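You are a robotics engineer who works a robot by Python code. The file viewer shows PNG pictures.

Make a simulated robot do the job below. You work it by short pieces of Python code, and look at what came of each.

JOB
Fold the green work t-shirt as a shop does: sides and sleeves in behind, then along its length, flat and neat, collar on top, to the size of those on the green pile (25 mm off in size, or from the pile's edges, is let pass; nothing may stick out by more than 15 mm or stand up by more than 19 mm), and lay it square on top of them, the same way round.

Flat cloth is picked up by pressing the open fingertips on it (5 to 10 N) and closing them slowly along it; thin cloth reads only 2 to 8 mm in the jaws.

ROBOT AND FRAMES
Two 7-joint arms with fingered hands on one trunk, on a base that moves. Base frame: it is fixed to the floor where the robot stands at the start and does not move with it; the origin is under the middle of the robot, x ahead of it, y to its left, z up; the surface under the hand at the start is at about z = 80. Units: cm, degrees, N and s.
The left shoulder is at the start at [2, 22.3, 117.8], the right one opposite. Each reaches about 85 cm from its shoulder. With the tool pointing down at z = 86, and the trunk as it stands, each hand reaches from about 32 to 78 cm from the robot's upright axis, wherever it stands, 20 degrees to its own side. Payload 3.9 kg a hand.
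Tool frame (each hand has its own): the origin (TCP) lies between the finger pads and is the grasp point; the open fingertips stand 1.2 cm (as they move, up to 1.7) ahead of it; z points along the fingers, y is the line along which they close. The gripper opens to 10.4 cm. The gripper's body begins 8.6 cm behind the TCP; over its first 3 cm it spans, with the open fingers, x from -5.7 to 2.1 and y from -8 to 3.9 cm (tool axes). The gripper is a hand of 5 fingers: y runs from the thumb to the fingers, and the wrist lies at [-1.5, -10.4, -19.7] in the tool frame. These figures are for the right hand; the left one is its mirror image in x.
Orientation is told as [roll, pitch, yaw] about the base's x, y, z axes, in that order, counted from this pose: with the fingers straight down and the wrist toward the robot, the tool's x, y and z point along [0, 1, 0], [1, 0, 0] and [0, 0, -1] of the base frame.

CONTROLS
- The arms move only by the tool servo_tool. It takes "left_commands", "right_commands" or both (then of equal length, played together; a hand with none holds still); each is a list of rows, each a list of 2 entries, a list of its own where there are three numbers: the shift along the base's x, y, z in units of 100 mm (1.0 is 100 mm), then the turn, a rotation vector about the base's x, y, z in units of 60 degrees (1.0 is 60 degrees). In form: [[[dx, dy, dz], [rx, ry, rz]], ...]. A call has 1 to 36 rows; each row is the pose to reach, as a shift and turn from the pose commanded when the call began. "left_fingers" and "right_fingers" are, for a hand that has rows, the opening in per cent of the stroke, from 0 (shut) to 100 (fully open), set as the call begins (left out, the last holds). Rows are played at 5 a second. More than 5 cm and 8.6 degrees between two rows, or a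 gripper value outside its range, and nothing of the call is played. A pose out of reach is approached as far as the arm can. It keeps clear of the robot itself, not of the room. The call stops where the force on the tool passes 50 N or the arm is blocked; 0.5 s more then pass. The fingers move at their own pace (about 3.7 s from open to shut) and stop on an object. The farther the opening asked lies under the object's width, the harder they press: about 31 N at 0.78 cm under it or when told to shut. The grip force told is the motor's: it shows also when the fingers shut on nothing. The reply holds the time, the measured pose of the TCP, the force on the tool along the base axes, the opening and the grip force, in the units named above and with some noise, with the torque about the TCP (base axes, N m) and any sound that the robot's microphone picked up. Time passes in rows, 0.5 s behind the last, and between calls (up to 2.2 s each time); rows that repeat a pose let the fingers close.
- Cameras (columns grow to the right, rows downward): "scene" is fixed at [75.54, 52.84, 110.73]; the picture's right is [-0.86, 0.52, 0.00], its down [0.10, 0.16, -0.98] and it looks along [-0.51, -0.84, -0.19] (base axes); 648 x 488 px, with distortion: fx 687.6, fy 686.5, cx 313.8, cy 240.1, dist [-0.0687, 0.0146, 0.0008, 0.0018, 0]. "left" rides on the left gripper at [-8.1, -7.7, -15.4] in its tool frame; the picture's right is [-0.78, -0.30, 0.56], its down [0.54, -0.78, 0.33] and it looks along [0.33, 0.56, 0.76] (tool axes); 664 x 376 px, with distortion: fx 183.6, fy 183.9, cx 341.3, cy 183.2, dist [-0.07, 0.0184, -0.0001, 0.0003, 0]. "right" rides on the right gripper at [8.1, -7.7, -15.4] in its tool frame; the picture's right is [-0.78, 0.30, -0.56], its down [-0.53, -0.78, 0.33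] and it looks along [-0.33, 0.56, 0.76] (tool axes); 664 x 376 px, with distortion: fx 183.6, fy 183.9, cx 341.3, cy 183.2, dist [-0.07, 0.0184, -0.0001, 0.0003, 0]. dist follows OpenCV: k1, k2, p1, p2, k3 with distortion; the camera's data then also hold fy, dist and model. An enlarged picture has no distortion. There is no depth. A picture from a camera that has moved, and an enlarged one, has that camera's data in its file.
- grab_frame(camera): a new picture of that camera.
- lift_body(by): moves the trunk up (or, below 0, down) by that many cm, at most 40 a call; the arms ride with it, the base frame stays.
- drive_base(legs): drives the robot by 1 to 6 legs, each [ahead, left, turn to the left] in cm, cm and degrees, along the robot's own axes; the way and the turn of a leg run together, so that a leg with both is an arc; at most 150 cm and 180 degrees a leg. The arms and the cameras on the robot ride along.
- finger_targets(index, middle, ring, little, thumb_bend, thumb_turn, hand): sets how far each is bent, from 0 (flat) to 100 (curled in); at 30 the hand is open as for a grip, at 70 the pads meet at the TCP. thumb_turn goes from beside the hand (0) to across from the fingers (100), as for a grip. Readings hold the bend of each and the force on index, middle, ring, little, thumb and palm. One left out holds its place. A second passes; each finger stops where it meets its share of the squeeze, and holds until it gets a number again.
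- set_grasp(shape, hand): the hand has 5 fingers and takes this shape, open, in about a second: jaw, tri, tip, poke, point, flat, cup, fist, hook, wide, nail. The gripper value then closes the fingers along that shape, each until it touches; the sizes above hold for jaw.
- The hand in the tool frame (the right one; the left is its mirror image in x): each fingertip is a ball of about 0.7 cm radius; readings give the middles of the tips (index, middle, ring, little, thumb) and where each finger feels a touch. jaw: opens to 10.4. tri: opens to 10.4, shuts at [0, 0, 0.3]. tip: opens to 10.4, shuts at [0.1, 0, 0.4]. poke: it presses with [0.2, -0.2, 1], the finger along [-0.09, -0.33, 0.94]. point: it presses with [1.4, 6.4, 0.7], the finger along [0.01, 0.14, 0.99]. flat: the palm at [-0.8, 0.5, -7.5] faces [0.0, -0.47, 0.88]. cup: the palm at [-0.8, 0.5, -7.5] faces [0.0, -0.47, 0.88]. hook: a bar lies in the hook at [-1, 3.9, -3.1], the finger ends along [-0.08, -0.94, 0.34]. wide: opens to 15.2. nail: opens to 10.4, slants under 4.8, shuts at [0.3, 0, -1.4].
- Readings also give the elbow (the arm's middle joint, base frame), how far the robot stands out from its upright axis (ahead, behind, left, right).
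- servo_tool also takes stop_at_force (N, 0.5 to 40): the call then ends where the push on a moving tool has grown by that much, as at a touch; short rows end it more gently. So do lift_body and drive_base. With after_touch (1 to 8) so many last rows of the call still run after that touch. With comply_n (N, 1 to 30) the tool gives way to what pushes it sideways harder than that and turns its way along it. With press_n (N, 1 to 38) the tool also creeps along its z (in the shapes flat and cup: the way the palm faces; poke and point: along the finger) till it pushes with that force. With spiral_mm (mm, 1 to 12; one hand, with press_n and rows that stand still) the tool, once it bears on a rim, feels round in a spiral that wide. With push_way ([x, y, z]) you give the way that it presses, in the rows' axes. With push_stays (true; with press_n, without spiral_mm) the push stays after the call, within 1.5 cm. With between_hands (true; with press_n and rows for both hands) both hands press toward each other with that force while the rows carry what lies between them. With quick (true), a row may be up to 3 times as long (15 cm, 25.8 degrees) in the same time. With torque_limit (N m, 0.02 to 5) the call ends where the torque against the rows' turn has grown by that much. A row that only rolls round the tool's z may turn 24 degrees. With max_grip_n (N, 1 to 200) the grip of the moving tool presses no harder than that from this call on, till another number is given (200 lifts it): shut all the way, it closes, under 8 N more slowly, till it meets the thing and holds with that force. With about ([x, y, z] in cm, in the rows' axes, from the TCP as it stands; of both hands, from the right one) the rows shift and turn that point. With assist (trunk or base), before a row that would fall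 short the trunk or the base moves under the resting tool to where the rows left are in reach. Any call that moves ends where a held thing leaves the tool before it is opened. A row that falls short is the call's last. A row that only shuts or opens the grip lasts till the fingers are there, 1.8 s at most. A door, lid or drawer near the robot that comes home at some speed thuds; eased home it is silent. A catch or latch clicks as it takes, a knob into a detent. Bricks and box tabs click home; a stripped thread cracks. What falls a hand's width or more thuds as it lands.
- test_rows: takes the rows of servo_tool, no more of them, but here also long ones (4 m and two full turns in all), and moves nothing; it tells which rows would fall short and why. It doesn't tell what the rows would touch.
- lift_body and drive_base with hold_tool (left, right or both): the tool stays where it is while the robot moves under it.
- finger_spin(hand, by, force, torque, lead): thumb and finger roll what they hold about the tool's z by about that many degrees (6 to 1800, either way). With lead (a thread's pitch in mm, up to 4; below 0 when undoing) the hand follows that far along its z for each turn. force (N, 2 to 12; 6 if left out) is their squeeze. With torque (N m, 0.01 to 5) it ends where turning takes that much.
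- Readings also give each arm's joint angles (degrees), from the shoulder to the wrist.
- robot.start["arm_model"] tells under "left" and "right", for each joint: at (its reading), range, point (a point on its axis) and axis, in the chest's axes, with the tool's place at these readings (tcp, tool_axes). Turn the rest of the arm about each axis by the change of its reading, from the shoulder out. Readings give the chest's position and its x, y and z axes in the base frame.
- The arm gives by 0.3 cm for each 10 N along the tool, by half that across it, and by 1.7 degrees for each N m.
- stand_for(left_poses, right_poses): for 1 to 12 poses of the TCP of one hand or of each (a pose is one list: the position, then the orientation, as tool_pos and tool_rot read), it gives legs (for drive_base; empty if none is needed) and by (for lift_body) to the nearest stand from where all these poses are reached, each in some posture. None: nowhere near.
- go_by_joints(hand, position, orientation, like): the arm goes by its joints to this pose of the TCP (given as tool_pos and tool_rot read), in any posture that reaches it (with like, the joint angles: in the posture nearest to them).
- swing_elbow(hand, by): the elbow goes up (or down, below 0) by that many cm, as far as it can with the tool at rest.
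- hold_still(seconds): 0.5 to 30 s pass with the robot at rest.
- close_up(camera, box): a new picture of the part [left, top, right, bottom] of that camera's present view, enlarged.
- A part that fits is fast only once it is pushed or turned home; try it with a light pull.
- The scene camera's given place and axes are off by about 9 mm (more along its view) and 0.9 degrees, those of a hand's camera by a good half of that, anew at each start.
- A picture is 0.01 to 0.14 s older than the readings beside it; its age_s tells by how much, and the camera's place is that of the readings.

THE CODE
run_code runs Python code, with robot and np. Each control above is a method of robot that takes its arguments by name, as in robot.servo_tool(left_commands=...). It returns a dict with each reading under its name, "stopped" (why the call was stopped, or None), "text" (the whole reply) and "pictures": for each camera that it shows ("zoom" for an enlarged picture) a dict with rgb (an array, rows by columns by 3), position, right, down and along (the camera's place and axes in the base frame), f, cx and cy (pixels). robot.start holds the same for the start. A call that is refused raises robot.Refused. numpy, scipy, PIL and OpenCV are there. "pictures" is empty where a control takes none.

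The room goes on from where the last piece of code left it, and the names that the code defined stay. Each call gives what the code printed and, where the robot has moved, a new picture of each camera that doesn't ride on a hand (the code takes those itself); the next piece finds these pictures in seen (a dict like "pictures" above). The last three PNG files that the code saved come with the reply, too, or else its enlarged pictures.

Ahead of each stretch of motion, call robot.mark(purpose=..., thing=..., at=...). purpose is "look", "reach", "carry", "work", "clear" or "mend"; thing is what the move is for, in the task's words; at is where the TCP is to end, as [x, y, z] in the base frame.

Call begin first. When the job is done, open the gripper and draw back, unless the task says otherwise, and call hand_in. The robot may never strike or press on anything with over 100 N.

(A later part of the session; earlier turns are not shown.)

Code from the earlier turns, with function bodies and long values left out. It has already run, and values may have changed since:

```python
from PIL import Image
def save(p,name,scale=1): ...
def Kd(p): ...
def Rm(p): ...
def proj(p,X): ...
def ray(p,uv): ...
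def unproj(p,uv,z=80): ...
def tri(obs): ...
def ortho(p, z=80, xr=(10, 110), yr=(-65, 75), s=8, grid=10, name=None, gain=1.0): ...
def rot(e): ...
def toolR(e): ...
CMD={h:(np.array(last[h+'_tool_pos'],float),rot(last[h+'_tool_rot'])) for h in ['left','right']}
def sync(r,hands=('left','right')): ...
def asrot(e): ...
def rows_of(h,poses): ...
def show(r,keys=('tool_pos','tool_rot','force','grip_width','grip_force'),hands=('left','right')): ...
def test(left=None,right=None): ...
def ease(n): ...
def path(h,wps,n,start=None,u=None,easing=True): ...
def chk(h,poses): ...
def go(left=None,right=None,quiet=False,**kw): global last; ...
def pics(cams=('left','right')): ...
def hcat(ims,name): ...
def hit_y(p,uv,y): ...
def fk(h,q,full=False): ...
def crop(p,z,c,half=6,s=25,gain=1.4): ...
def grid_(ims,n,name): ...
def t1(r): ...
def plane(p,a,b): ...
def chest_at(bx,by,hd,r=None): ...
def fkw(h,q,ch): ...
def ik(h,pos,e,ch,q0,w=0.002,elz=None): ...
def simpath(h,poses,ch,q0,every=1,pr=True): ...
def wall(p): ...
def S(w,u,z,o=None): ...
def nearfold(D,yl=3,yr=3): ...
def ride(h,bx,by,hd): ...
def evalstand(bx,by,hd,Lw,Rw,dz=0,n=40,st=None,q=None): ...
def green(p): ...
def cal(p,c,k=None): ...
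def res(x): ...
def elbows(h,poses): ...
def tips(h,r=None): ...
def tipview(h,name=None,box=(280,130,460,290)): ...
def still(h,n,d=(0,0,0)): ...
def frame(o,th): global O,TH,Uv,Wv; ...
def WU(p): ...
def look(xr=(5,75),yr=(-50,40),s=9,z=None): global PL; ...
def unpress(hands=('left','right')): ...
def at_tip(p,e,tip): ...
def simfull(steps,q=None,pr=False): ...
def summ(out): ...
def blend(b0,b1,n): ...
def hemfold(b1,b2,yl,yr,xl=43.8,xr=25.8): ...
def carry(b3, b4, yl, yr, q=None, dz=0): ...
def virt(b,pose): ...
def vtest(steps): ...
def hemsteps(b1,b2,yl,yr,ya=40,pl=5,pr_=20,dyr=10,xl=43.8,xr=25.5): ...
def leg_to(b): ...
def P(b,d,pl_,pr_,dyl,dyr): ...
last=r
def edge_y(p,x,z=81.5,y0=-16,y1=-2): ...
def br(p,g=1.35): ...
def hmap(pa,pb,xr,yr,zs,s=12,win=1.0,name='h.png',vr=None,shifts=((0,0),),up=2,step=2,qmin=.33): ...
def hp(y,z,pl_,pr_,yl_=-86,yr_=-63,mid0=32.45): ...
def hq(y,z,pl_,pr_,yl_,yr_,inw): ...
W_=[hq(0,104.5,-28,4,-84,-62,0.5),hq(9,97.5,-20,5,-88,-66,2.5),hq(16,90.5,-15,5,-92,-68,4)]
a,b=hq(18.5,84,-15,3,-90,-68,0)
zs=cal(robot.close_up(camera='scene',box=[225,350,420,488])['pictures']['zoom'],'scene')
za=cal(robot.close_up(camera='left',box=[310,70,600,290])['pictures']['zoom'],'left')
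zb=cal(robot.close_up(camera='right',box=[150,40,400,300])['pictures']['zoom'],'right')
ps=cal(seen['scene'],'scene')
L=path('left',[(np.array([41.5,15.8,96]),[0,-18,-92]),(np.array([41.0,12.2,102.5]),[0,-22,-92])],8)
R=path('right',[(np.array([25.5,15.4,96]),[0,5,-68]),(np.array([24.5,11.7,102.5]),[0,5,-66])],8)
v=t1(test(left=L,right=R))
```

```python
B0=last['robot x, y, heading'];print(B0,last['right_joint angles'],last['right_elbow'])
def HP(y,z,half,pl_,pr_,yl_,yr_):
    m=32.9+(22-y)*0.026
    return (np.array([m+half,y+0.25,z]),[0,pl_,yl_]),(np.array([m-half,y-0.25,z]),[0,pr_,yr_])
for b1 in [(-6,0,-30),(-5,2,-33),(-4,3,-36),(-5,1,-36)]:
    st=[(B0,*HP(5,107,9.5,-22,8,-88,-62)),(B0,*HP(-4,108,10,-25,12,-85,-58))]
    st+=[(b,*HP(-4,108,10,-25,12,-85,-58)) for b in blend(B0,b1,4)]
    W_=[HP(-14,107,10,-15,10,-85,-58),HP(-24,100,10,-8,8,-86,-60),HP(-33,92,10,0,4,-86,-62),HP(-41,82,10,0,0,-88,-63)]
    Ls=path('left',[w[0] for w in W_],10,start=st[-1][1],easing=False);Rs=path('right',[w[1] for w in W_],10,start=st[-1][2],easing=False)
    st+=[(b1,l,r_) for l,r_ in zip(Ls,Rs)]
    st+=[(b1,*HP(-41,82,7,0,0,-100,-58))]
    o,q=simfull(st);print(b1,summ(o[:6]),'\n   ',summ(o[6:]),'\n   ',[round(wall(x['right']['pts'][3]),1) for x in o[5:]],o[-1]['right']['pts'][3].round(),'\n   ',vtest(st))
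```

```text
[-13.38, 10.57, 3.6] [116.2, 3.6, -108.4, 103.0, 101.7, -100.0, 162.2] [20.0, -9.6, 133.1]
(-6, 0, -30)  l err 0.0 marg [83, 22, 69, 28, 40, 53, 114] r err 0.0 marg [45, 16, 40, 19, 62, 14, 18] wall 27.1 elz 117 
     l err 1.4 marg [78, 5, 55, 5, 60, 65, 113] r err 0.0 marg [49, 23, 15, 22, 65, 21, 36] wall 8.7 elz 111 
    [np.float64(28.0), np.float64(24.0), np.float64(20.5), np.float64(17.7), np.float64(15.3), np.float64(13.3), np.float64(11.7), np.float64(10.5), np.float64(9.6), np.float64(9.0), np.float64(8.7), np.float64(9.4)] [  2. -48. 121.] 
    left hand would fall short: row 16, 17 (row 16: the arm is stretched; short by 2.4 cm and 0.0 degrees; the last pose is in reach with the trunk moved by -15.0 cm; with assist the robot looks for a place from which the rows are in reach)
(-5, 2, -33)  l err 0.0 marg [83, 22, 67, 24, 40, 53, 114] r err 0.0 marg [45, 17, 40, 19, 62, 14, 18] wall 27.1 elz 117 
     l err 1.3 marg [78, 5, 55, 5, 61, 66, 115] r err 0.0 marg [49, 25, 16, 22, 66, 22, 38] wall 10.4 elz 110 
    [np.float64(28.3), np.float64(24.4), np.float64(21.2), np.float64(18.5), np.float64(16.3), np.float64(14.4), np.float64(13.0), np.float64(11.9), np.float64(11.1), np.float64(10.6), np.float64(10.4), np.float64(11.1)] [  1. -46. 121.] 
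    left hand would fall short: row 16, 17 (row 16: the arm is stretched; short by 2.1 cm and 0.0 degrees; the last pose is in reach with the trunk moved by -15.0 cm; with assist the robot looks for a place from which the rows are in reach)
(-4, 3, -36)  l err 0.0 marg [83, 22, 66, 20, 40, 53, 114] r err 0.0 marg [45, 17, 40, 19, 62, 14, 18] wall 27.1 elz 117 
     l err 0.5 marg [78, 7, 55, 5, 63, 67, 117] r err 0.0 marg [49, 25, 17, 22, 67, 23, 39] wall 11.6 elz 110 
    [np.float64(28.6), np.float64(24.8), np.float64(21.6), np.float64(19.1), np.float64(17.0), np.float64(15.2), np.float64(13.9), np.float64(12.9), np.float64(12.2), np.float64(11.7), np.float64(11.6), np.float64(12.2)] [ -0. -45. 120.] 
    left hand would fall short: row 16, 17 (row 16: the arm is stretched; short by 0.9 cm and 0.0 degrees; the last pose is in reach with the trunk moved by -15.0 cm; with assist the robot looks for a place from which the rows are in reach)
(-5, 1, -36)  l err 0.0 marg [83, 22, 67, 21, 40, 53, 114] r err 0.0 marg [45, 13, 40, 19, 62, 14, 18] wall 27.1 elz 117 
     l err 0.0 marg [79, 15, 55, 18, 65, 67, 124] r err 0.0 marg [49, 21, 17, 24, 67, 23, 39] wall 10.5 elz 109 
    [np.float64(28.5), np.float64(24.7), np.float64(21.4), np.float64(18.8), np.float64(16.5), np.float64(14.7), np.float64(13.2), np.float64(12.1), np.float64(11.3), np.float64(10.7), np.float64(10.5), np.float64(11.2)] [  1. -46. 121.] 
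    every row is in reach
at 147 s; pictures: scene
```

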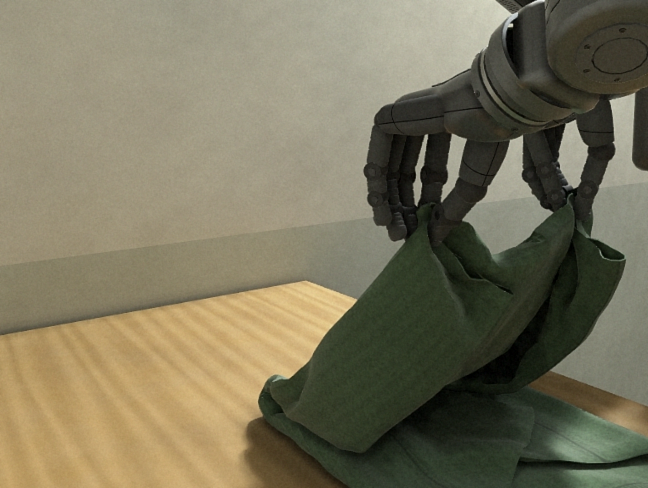

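```python
W_=[HP(5,107,9.5,-22,8,-88,-62),HP(-4,108,10,-25,12,-85,-58)]
L=path('left',[w[0] for w in W_],7);R=path('right',[w[1] for w in W_],7)
v=t1(test(left=L,right=R));print(chk('left',L),chk('right',R),v)
b1=(-3.5,2,-37)
if 'every row' in v:
    robot.mark(purpose='mend',thing='green work t-shirt',at=[float(v) for v in HP(-41,82,10,0,0,-88,-63)[0][0]])
    r=go(left=L,right=R)
    r=robot.drive_base(legs=[leg_to(b1)],hold_tool='both'); last=r; sync(r); show(r,('tool_pos','tool_rot','force','elbow','joint angles')); print(r['robot x, y, heading'])
    W_=[HP(-13,107.5,10,-17,10,-85,-58),HP(-23,101,10,-9,8,-86,-60),HP(-33,92,10,-2,4,-86,-62),HP(-38.5,86.5,10,0,2,-87,-63)]
    L=path('left',[w[0] for w in W_],16);R=path('right',[w[1] for w in W_],16)
    print(chk('left',L),chk('right',R),t1(test(left=L,right=R)));o=elbows('right',R)
```

```text
[3.   1.42] [2.98 1.95] every row is in reach
t 149.4 stopped None
  left {'tool_pos': [43.61, -3.94, 107.98], 'tool_rot': [0.2, -25.0, -85.0], 'force': [-1.7, 0.4, -0.7], 'grip_width': 0.0, 'grip_force': 30.6}
  right {'tool_pos': [23.55, -4.18, 108.0], 'tool_rot': [0.1, 11.7, -57.9], 'force': [1.3, 0.0, 0.0], 'grip_width': 0.0, 'grip_force': 31.1}
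t 156.0 stopped None
  left {'tool_pos': [43.34, -3.34, 107.98], 'tool_rot': [0.1, -25.2, -84.8], 'force': [-1.4, 0.0, -0.6], 'elbow': [33.6, 43.1, 119.8], 'joint angles': [87.8, 86.8, -82.6, 126.0, 106.7, -32.2, -16.8]}
  right {'tool_pos': [23.33, -3.74, 108.0], 'tool_rot': [0.1, 11.9, -57.9], 'force': [1.4, 0.0, 0.0], 'elbow': [9.8, -27.5, 137.7], 'joint angles': [125.3, -7.6, -92.7, 110.5, 102.2, -90.3, 136.7]}
[-3.41, 2.37, -36.7]
[3.55 2.31] [3.56 1.12] every row is in reach
right err 0.00 min wall 11.9 min elbow z 124.2 end elbow [ -1.  -45.5 124.2] q [ 102.   30. -130.  110.   51.  -69.  122.]
at 156 s; pictures: scene
```

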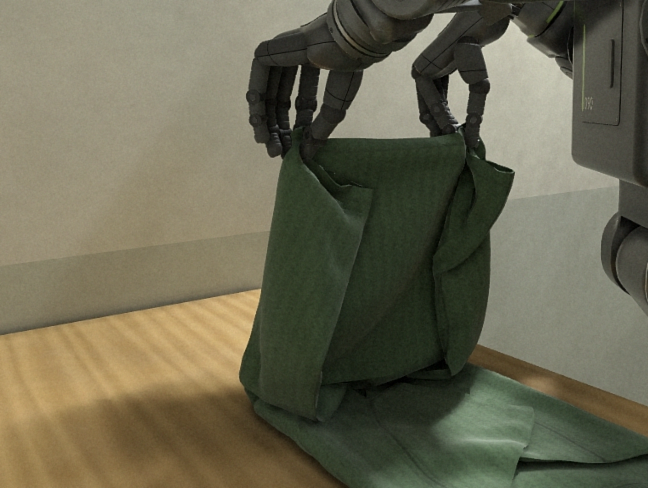

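```python
r=go(left=L,right=R);show(r,('elbow','joint angles'));print(wall(r['right_elbow']))
look(xr=(14,56),yr=(-52,0),s=15,z=80.6)
br(robot.close_up(camera='scene',box=[90,230,500,488])['pictures']['zoom'],1.3).resize((1296,976),Image.LANCZOS).save('z1.png')
```

```text
t 160.8 stopped None
  left {'tool_pos': [44.54, -38.4, 86.48], 'tool_rot': [0.1, -0.1, -87.2], 'force': [-1.0, 0.2, -0.2], 'grip_width': 0.0, 'grip_force': 31.0}
  right {'tool_pos': [24.53, -38.98, 86.5], 'tool_rot': [0.1, 2.3, -63.0], 'force': [0.7, 0.2, 0.1], 'grip_width': 0.0, 'grip_force': 31.3}
t 160.8 stopped None
  left {'elbow': [37.3, 1.0, 111.9], 'joint angles': [77.6, 5.2, -89.3, 46.2, 88.0, -43.5, -12.8]}
  right {'elbow': [-2.0, -46.4, 122.7], 'joint angles': [99.6, 31.9, -125.3, 110.8, 49.8, -72.1, 119.8]}
11.024000000000001
at 161 s; pictures: scene, g.png, o.png, z1.png
```

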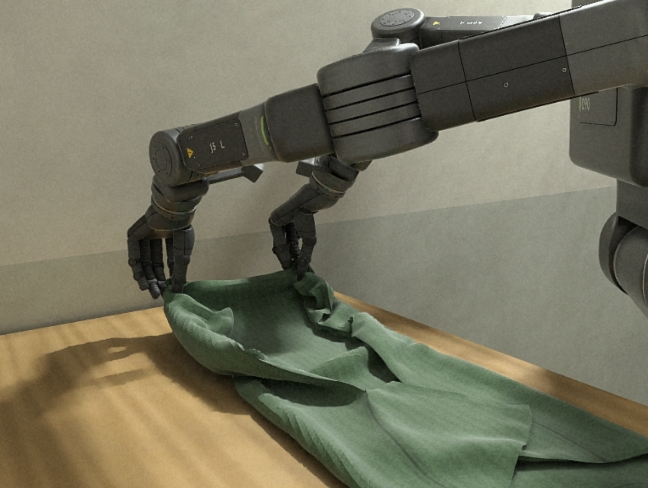

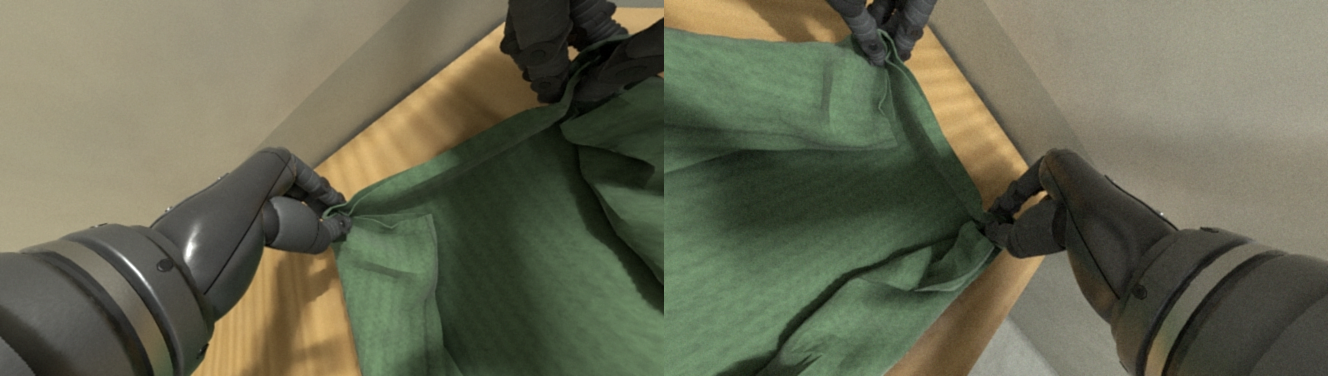

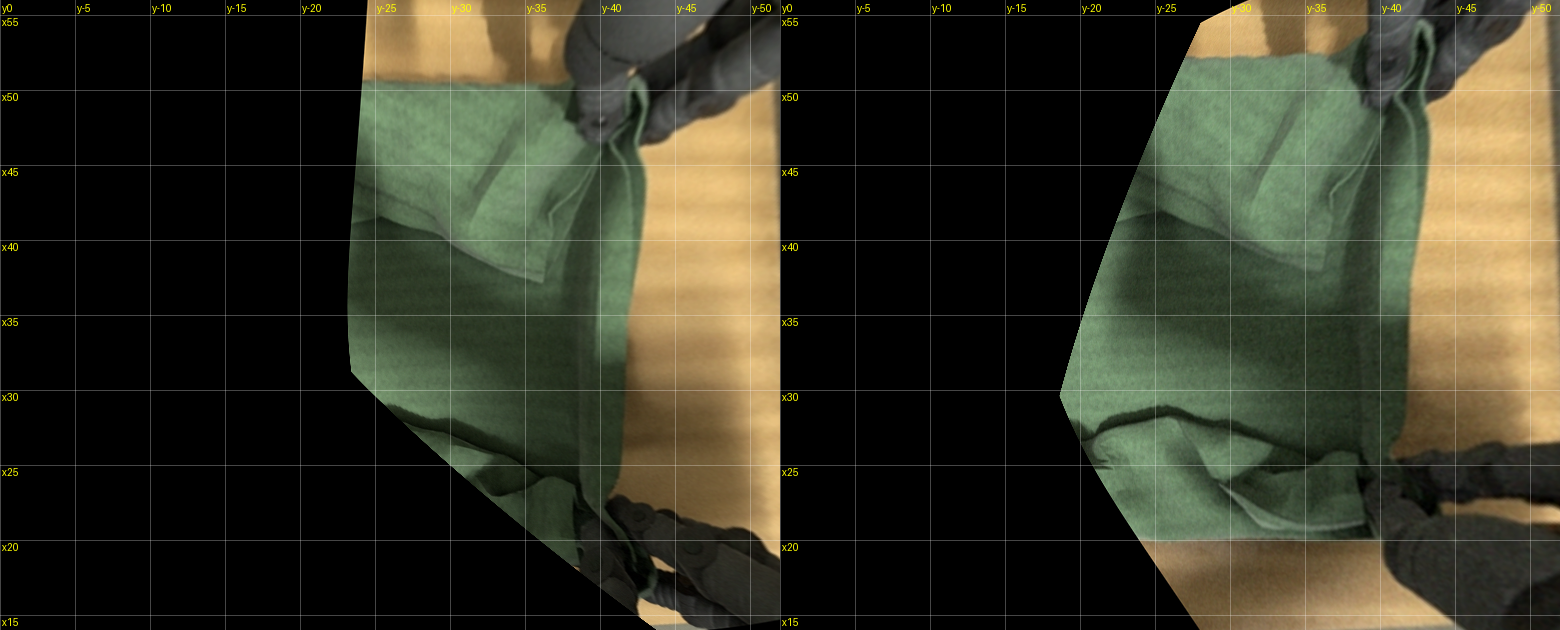

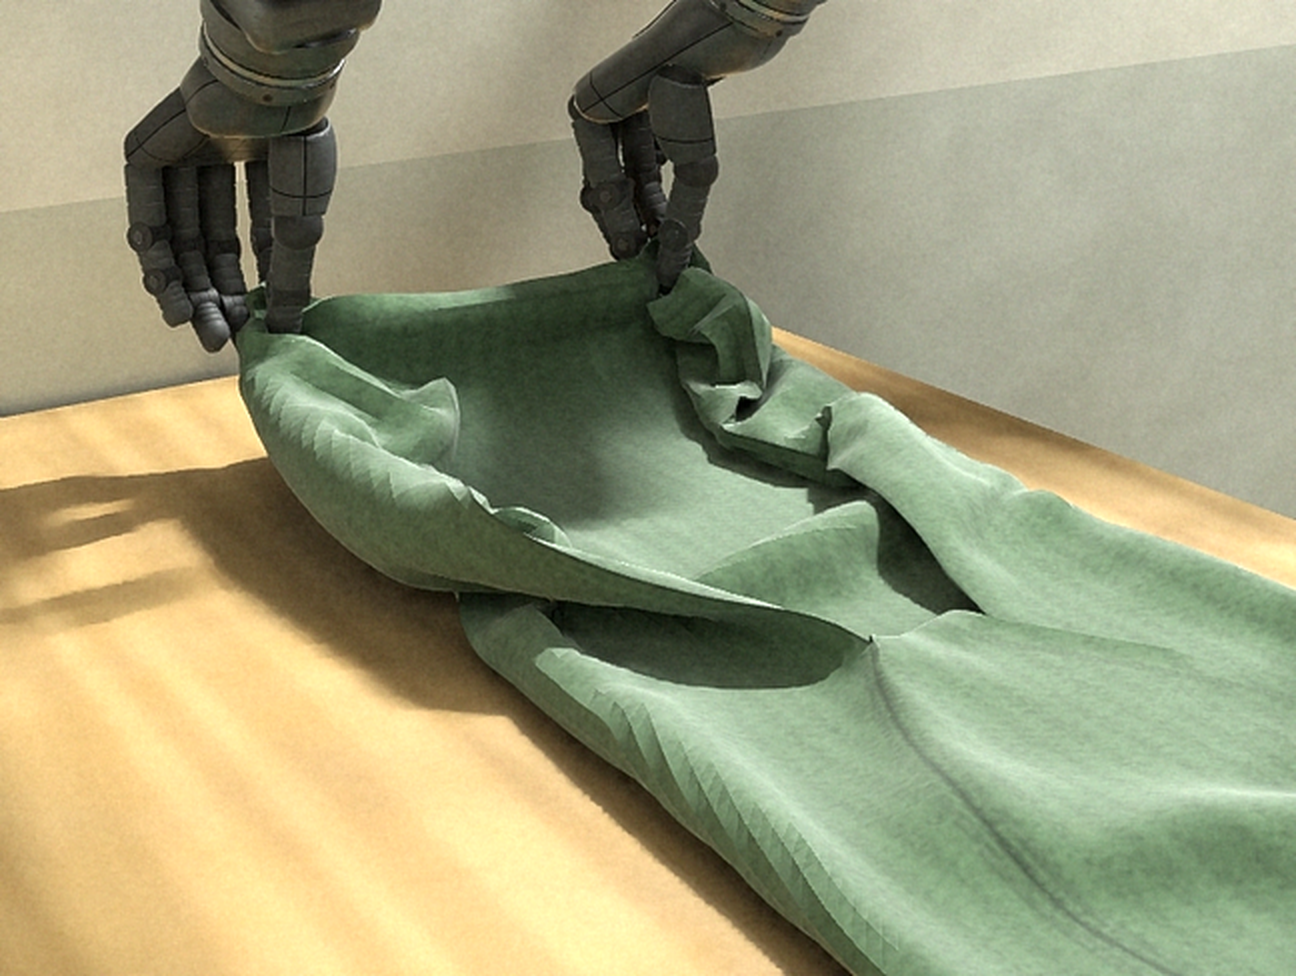

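```python
W_=[HP(-42.5,85,10,-3,2,-87,-63),HP(-45,83,10,-8,0,-85,-63)]
L=path('left',[w[0] for w in W_],7);R=path('right',[w[1] for w in W_],7)
v=t1(test(left=L,right=R));print(chk('left',L),chk('right',R),v);o=elbows('right',R)
if 'every row' in v and min(wall(x[2][3]) for x in o)>9.3:
    robot.mark(purpose='mend',thing='green work t-shirt',at=[float(v) for v in L[-1][0]])
    r=go(left=L,right=R);print(wall(r['right_elbow']))
    look(xr=(14,56),yr=(-54,-10),s=18,z=80.6)
    br(robot.close_up(camera='scene',box=[90,230,500,488])['pictures']['zoom'],1.3).resize((1296,976),Image.LANCZOS).save('z1.png')
```

```text
[1.33 2.16] [1.33 0.8 ] left hand would fall short: row 6, 7 (row 6: the arm is stretched; short by 0.8 cm and 1.0 degrees; the last pose is in reach with the trunk moved by -15.0 cm; with assis
right err 0.00 min wall 10.2 min elbow z 120.6 end elbow [ -3.5 -47.3 120.6] q [  96.   35. -129.  102.   44.  -64.  116.]
at 161 s; pictures: scene
```

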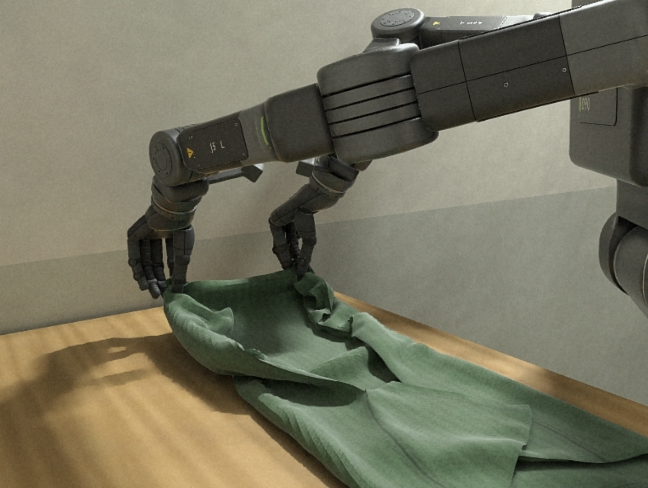

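```python
W_=[HP(-42,85.2,10,-10,2,-86,-63),HP(-44,83.2,10,-18,0,-83,-63)]
L=path('left',[w[0] for w in W_],7);R=path('right',[w[1] for w in W_],7)
v=t1(test(left=L,right=R));print(chk('left',L),chk('right',R),v);o=elbows('right',R)
if 'every row' in v and min(wall(x[2][3]) for x in o)>9.3:
    robot.mark(purpose='mend',thing='green work t-shirt',at=[float(v) for v in L[-1][0]])
    r=go(left=L,right=R);print(wall(r['right_elbow']))
    look(xr=(14,56),yr=(-54,-10),s=18,z=80.6)
    br(robot.close_up(camera='scene',box=[90,230,500,488])['pictures']['zoom'],1.3).resize((1296,976),Image.LANCZOS).save('z1.png')
```

```text
[1.17 3.37] [1.14 0.8 ] every row is in reach
right err 0.00 min wall 10.3 min elbow z 120.7 end elbow [ -3.2 -47.2 120.7] q [  96.   34. -128.  103.   44.  -65.  117.]
t 162.9 stopped None
  left {'tool_pos': [44.68, -43.83, 83.17], 'tool_rot': [0.1, -17.9, -82.9], 'force': [-0.8, 0.2, -0.4], 'grip_width': 0.0, 'grip_force': 31.0}
  right {'tool_pos': [24.61, -44.53, 83.21], 'tool_rot': [0.0, 0.2, -63.0], 'force': [0.7, 0.0, 0.3], 'grip_width': 0.0, 'grip_force': 31.2}
10.154199999999996
at 163 s; pictures: scene, g.png, o.png, z1.png
```

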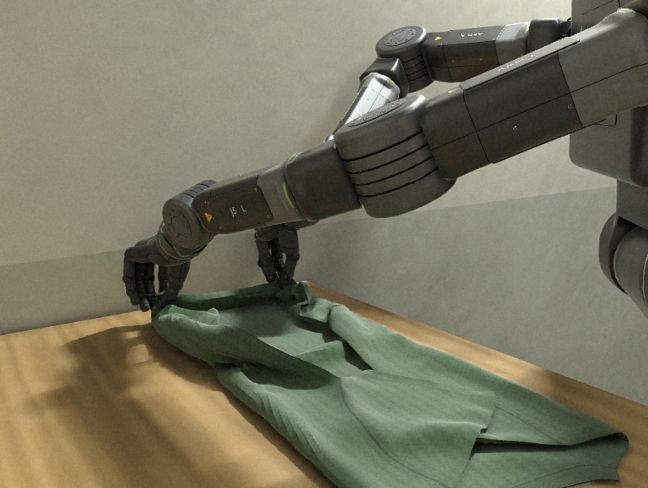

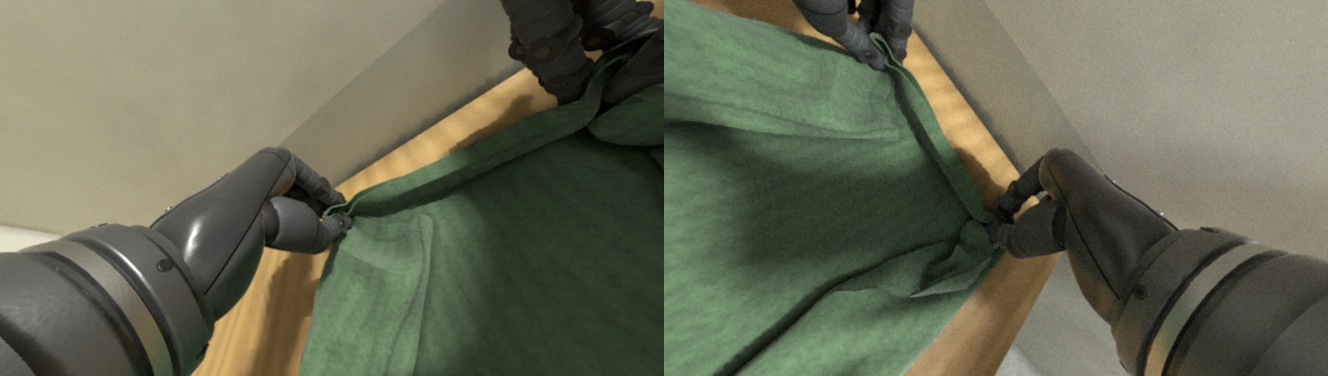

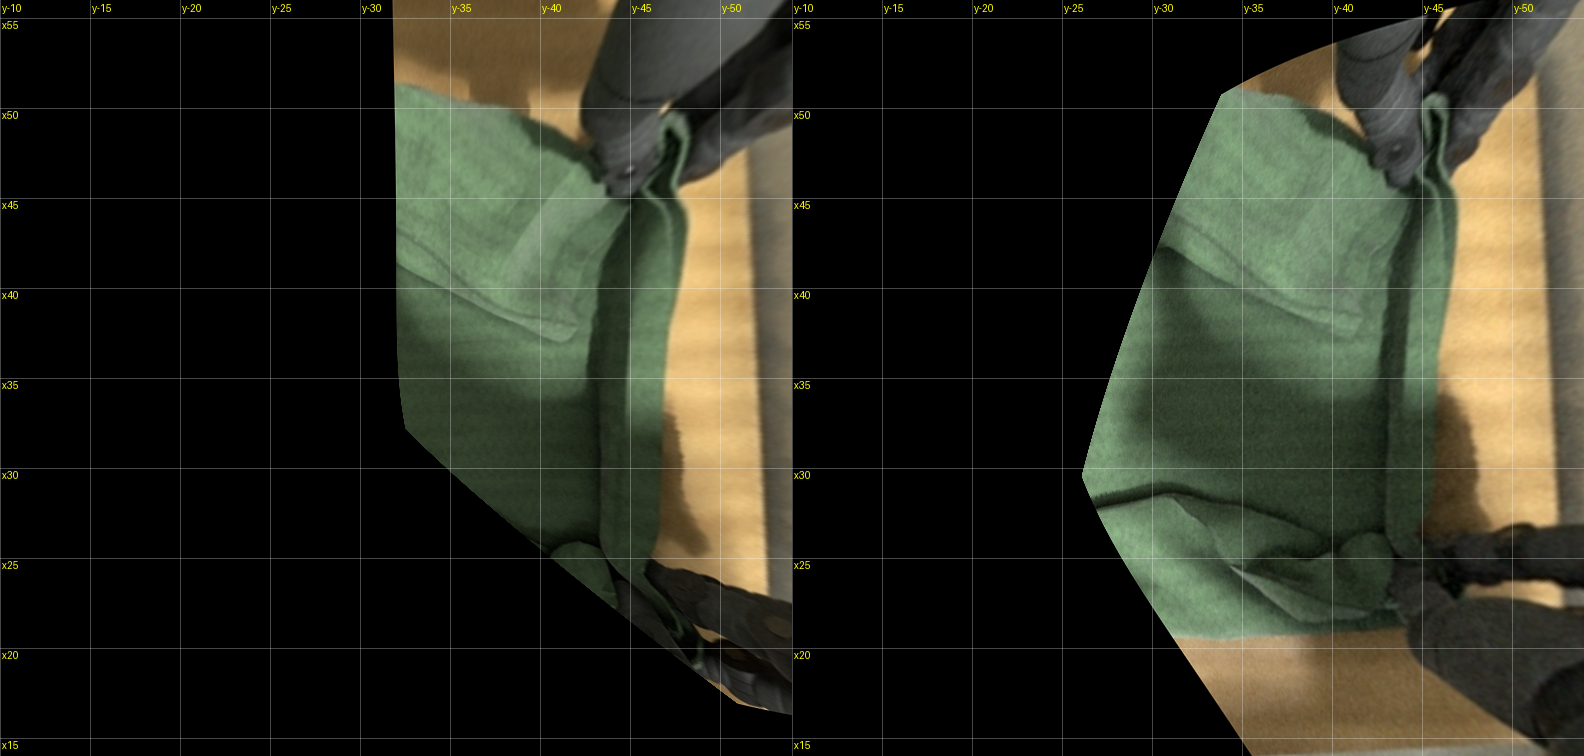

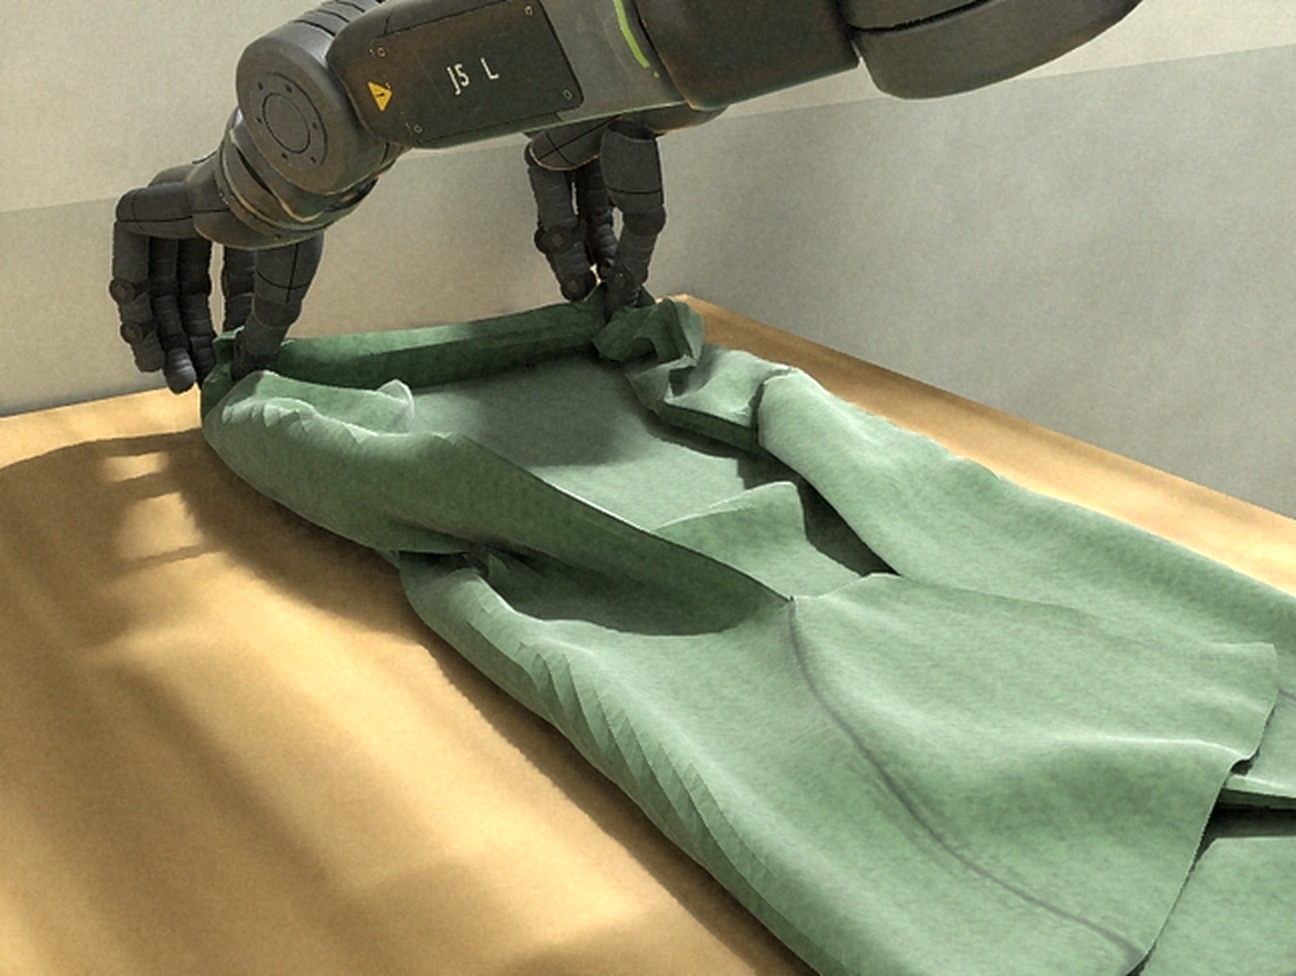

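```python
pl,pr=CMD['left'][0].copy(),CMD['right'][0].copy()
L=path('left',[(pl+[0,0.8,0.3],[0,-18,-83])],5,easing=False);R=path('right',[(pr+[0,0.8,0],[0,0,-63])],5,easing=False)
L+=path('left',[(pl+[0,2,6],[0,-12,-84]),([45.5,-19,99],[0,0,-82])],11,start=L[-1]);R+=path('right',[(pr+[0,1.5,6],[0,2,-62]),([24,-27,98],[0,6,-55])],11,start=R[-1])
v=t1(test(left=L,right=R));print(chk('left',L),chk('right',R),v);o=elbows('right',R)
if 'every row' in v and min(wall(x[2][3]) for x in o)>9.3:
    robot.mark(purpose='mend',thing='green work t-shirt',at=[float(v) for v in L[-1][0]])
    r=go(left=L,right=R,left_fingers=60,right_fingers=60);print(wall(r['right_elbow']))
    look(xr=(14,56),yr=(-54,5),s=14,z=81)
    br(robot.close_up(camera='scene',box=[90,230,500,488])['pictures']['zoom'],1.3).resize((1296,976),Image.LANCZOS).save('z1.png')
```

```text
[3.75 2.4 ] [2.92 1.25] every row is in reach
right err 0.00 min wall 9.9 min elbow z 119.5 end elbow [  0.8 -43.9 128.7] q [ 110.   25. -111.  123.   69.  -84.  119.]
t 167.7 stopped None
  left {'tool_pos': [45.56, -19.08, 98.98], 'tool_rot': [0.1, 0.0, -81.9], 'force': [0.1, 0.3, -0.1], 'grip_width': 6.27, 'grip_force': 0.1}
  right {'tool_pos': [24.05, -27.18, 98.03], 'tool_rot': [-0.1, 6.0, -55.3], 'force': [0.1, -0.1, 0.4], 'grip_width': 6.21, 'grip_force': 0.1}
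13.369
at 168 s; pictures: scene, g.png, o.png, z1.png
```

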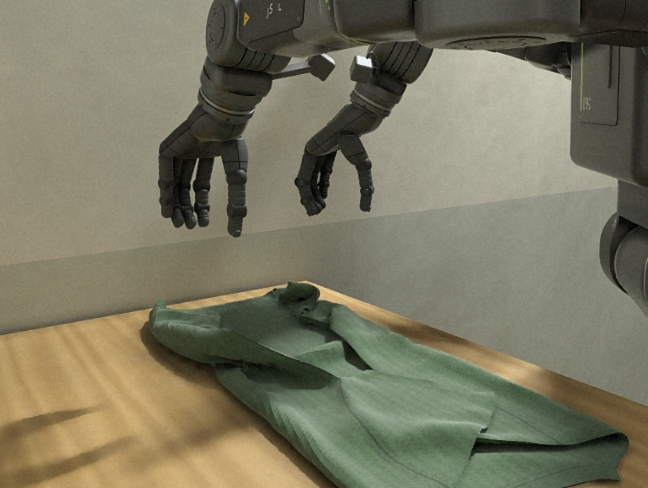

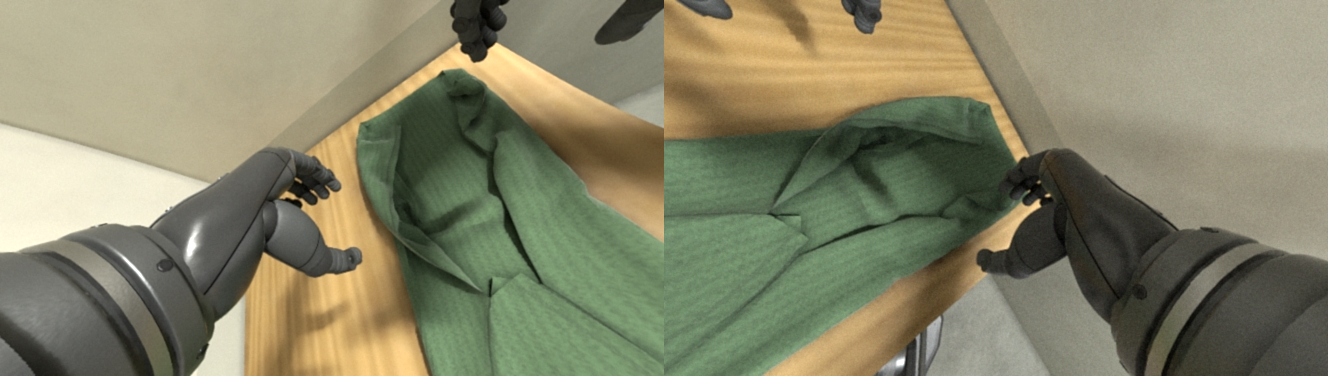

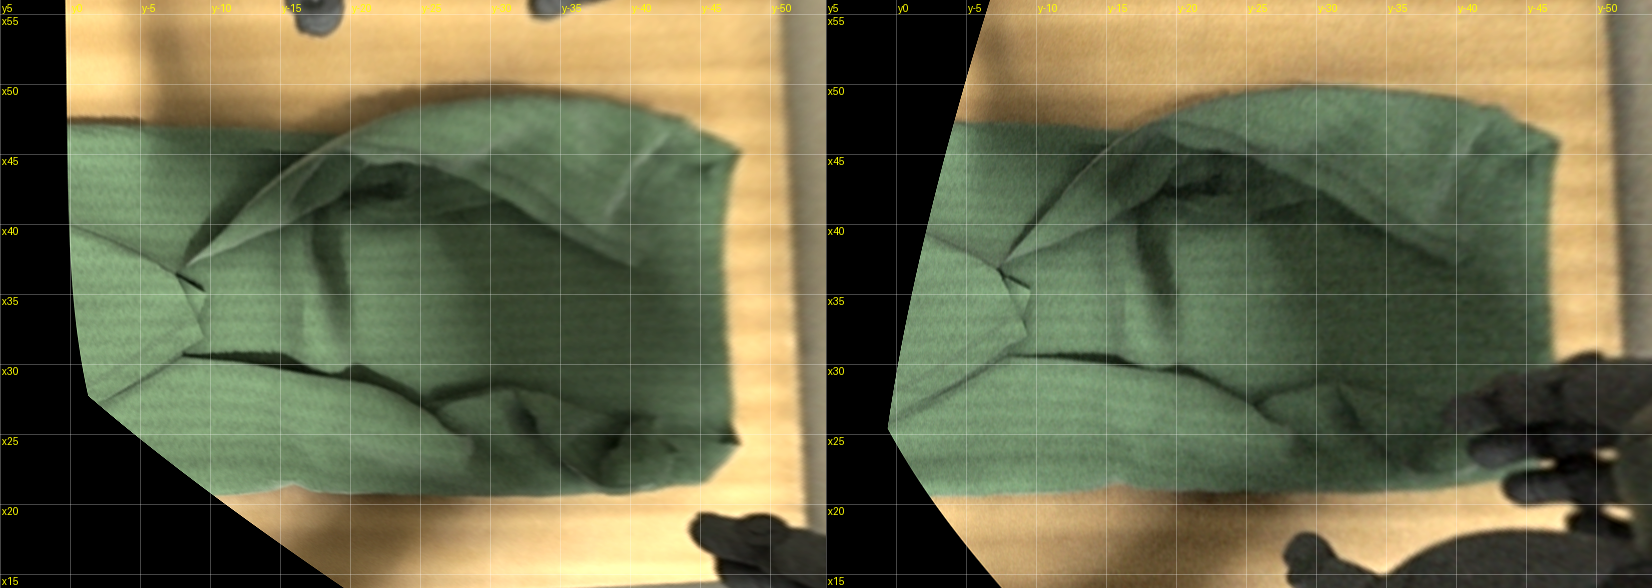

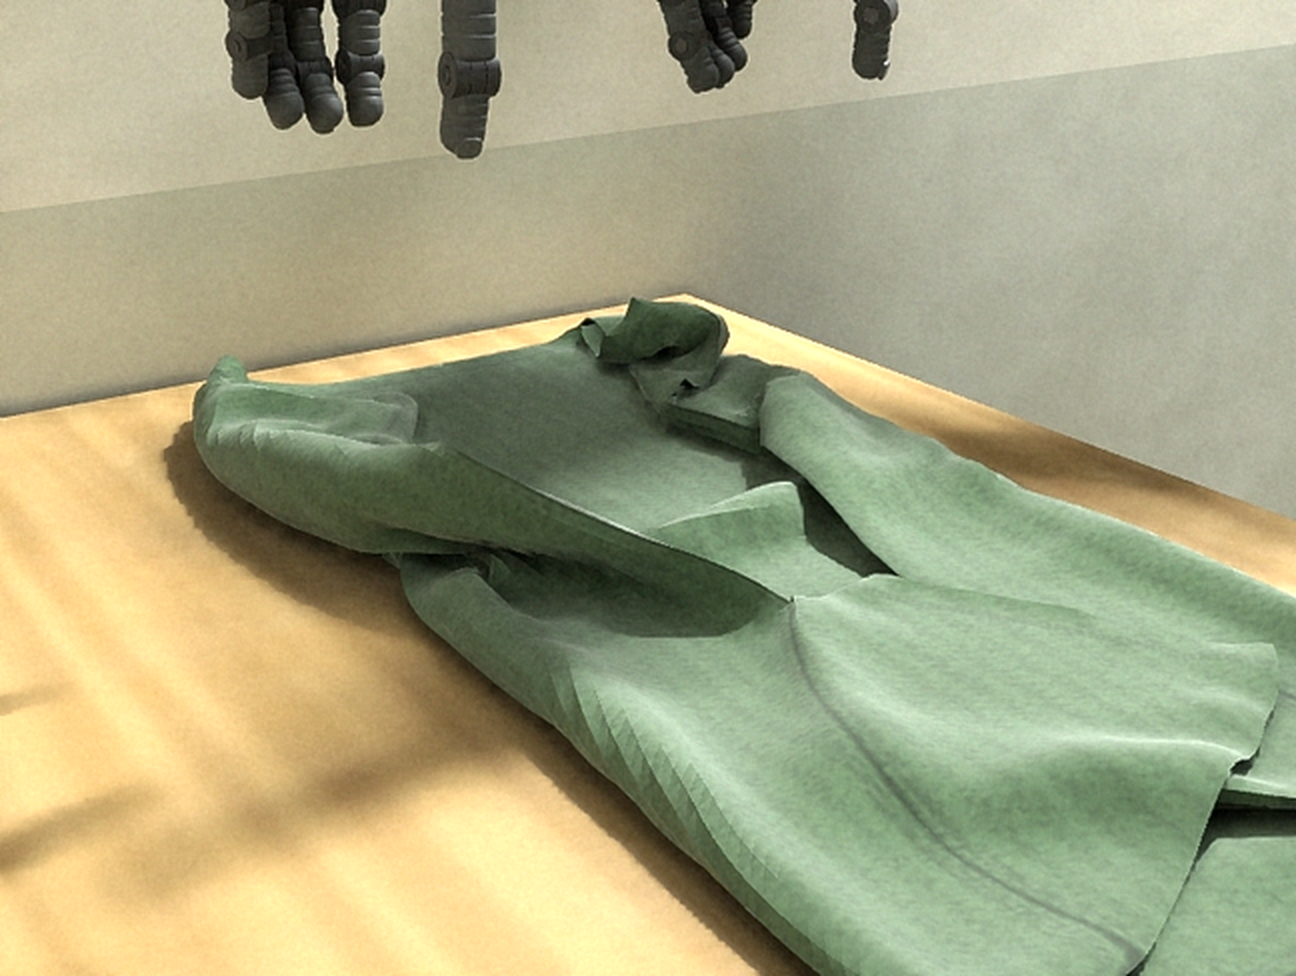

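```python
za=cal(robot.close_up(camera='right',box=[90,85,260,230])['pictures']['zoom'],'right');br(za,1.9).resize((1328,754),Image.LANCZOS).save('z1.png')
zb=cal(robot.close_up(camera='left',box=[420,60,560,180])['pictures']['zoom'],'left');
zc=cal(robot.close_up(camera='scene',box=[255,270,365,350])['pictures']['zoom'],'scene');
zd=cal(robot.close_up(camera='scene',box=[180,320,340,420])['pictures']['zoom'],'scene');
ze=cal(robot.close_up(camera='left',box=[345,110,480,260])['pictures']['zoom'],'left');
grid_([br(zb,2),br(ze,1.9),br(zc,2),br(zd,1.9)],2,'z2.png')
zL=cal(robot.close_up(camera='left',box=[340,55,620,300])['pictures']['zoom'],'left');zR=cal(robot.close_up(camera='right',box=[90,85,370,330])['pictures']['zoom'],'right')
Z,Q=hmap(zL,zR,(17,53),(-50,-6),np.arange(79.5,87.1,0.15),shifts=[(0,k) for k in(-1,0,1)],s=9,win=1.2,qmin=.3)
```

```text
at 168 s; pictures: z1.png, z2.png, h.png
```

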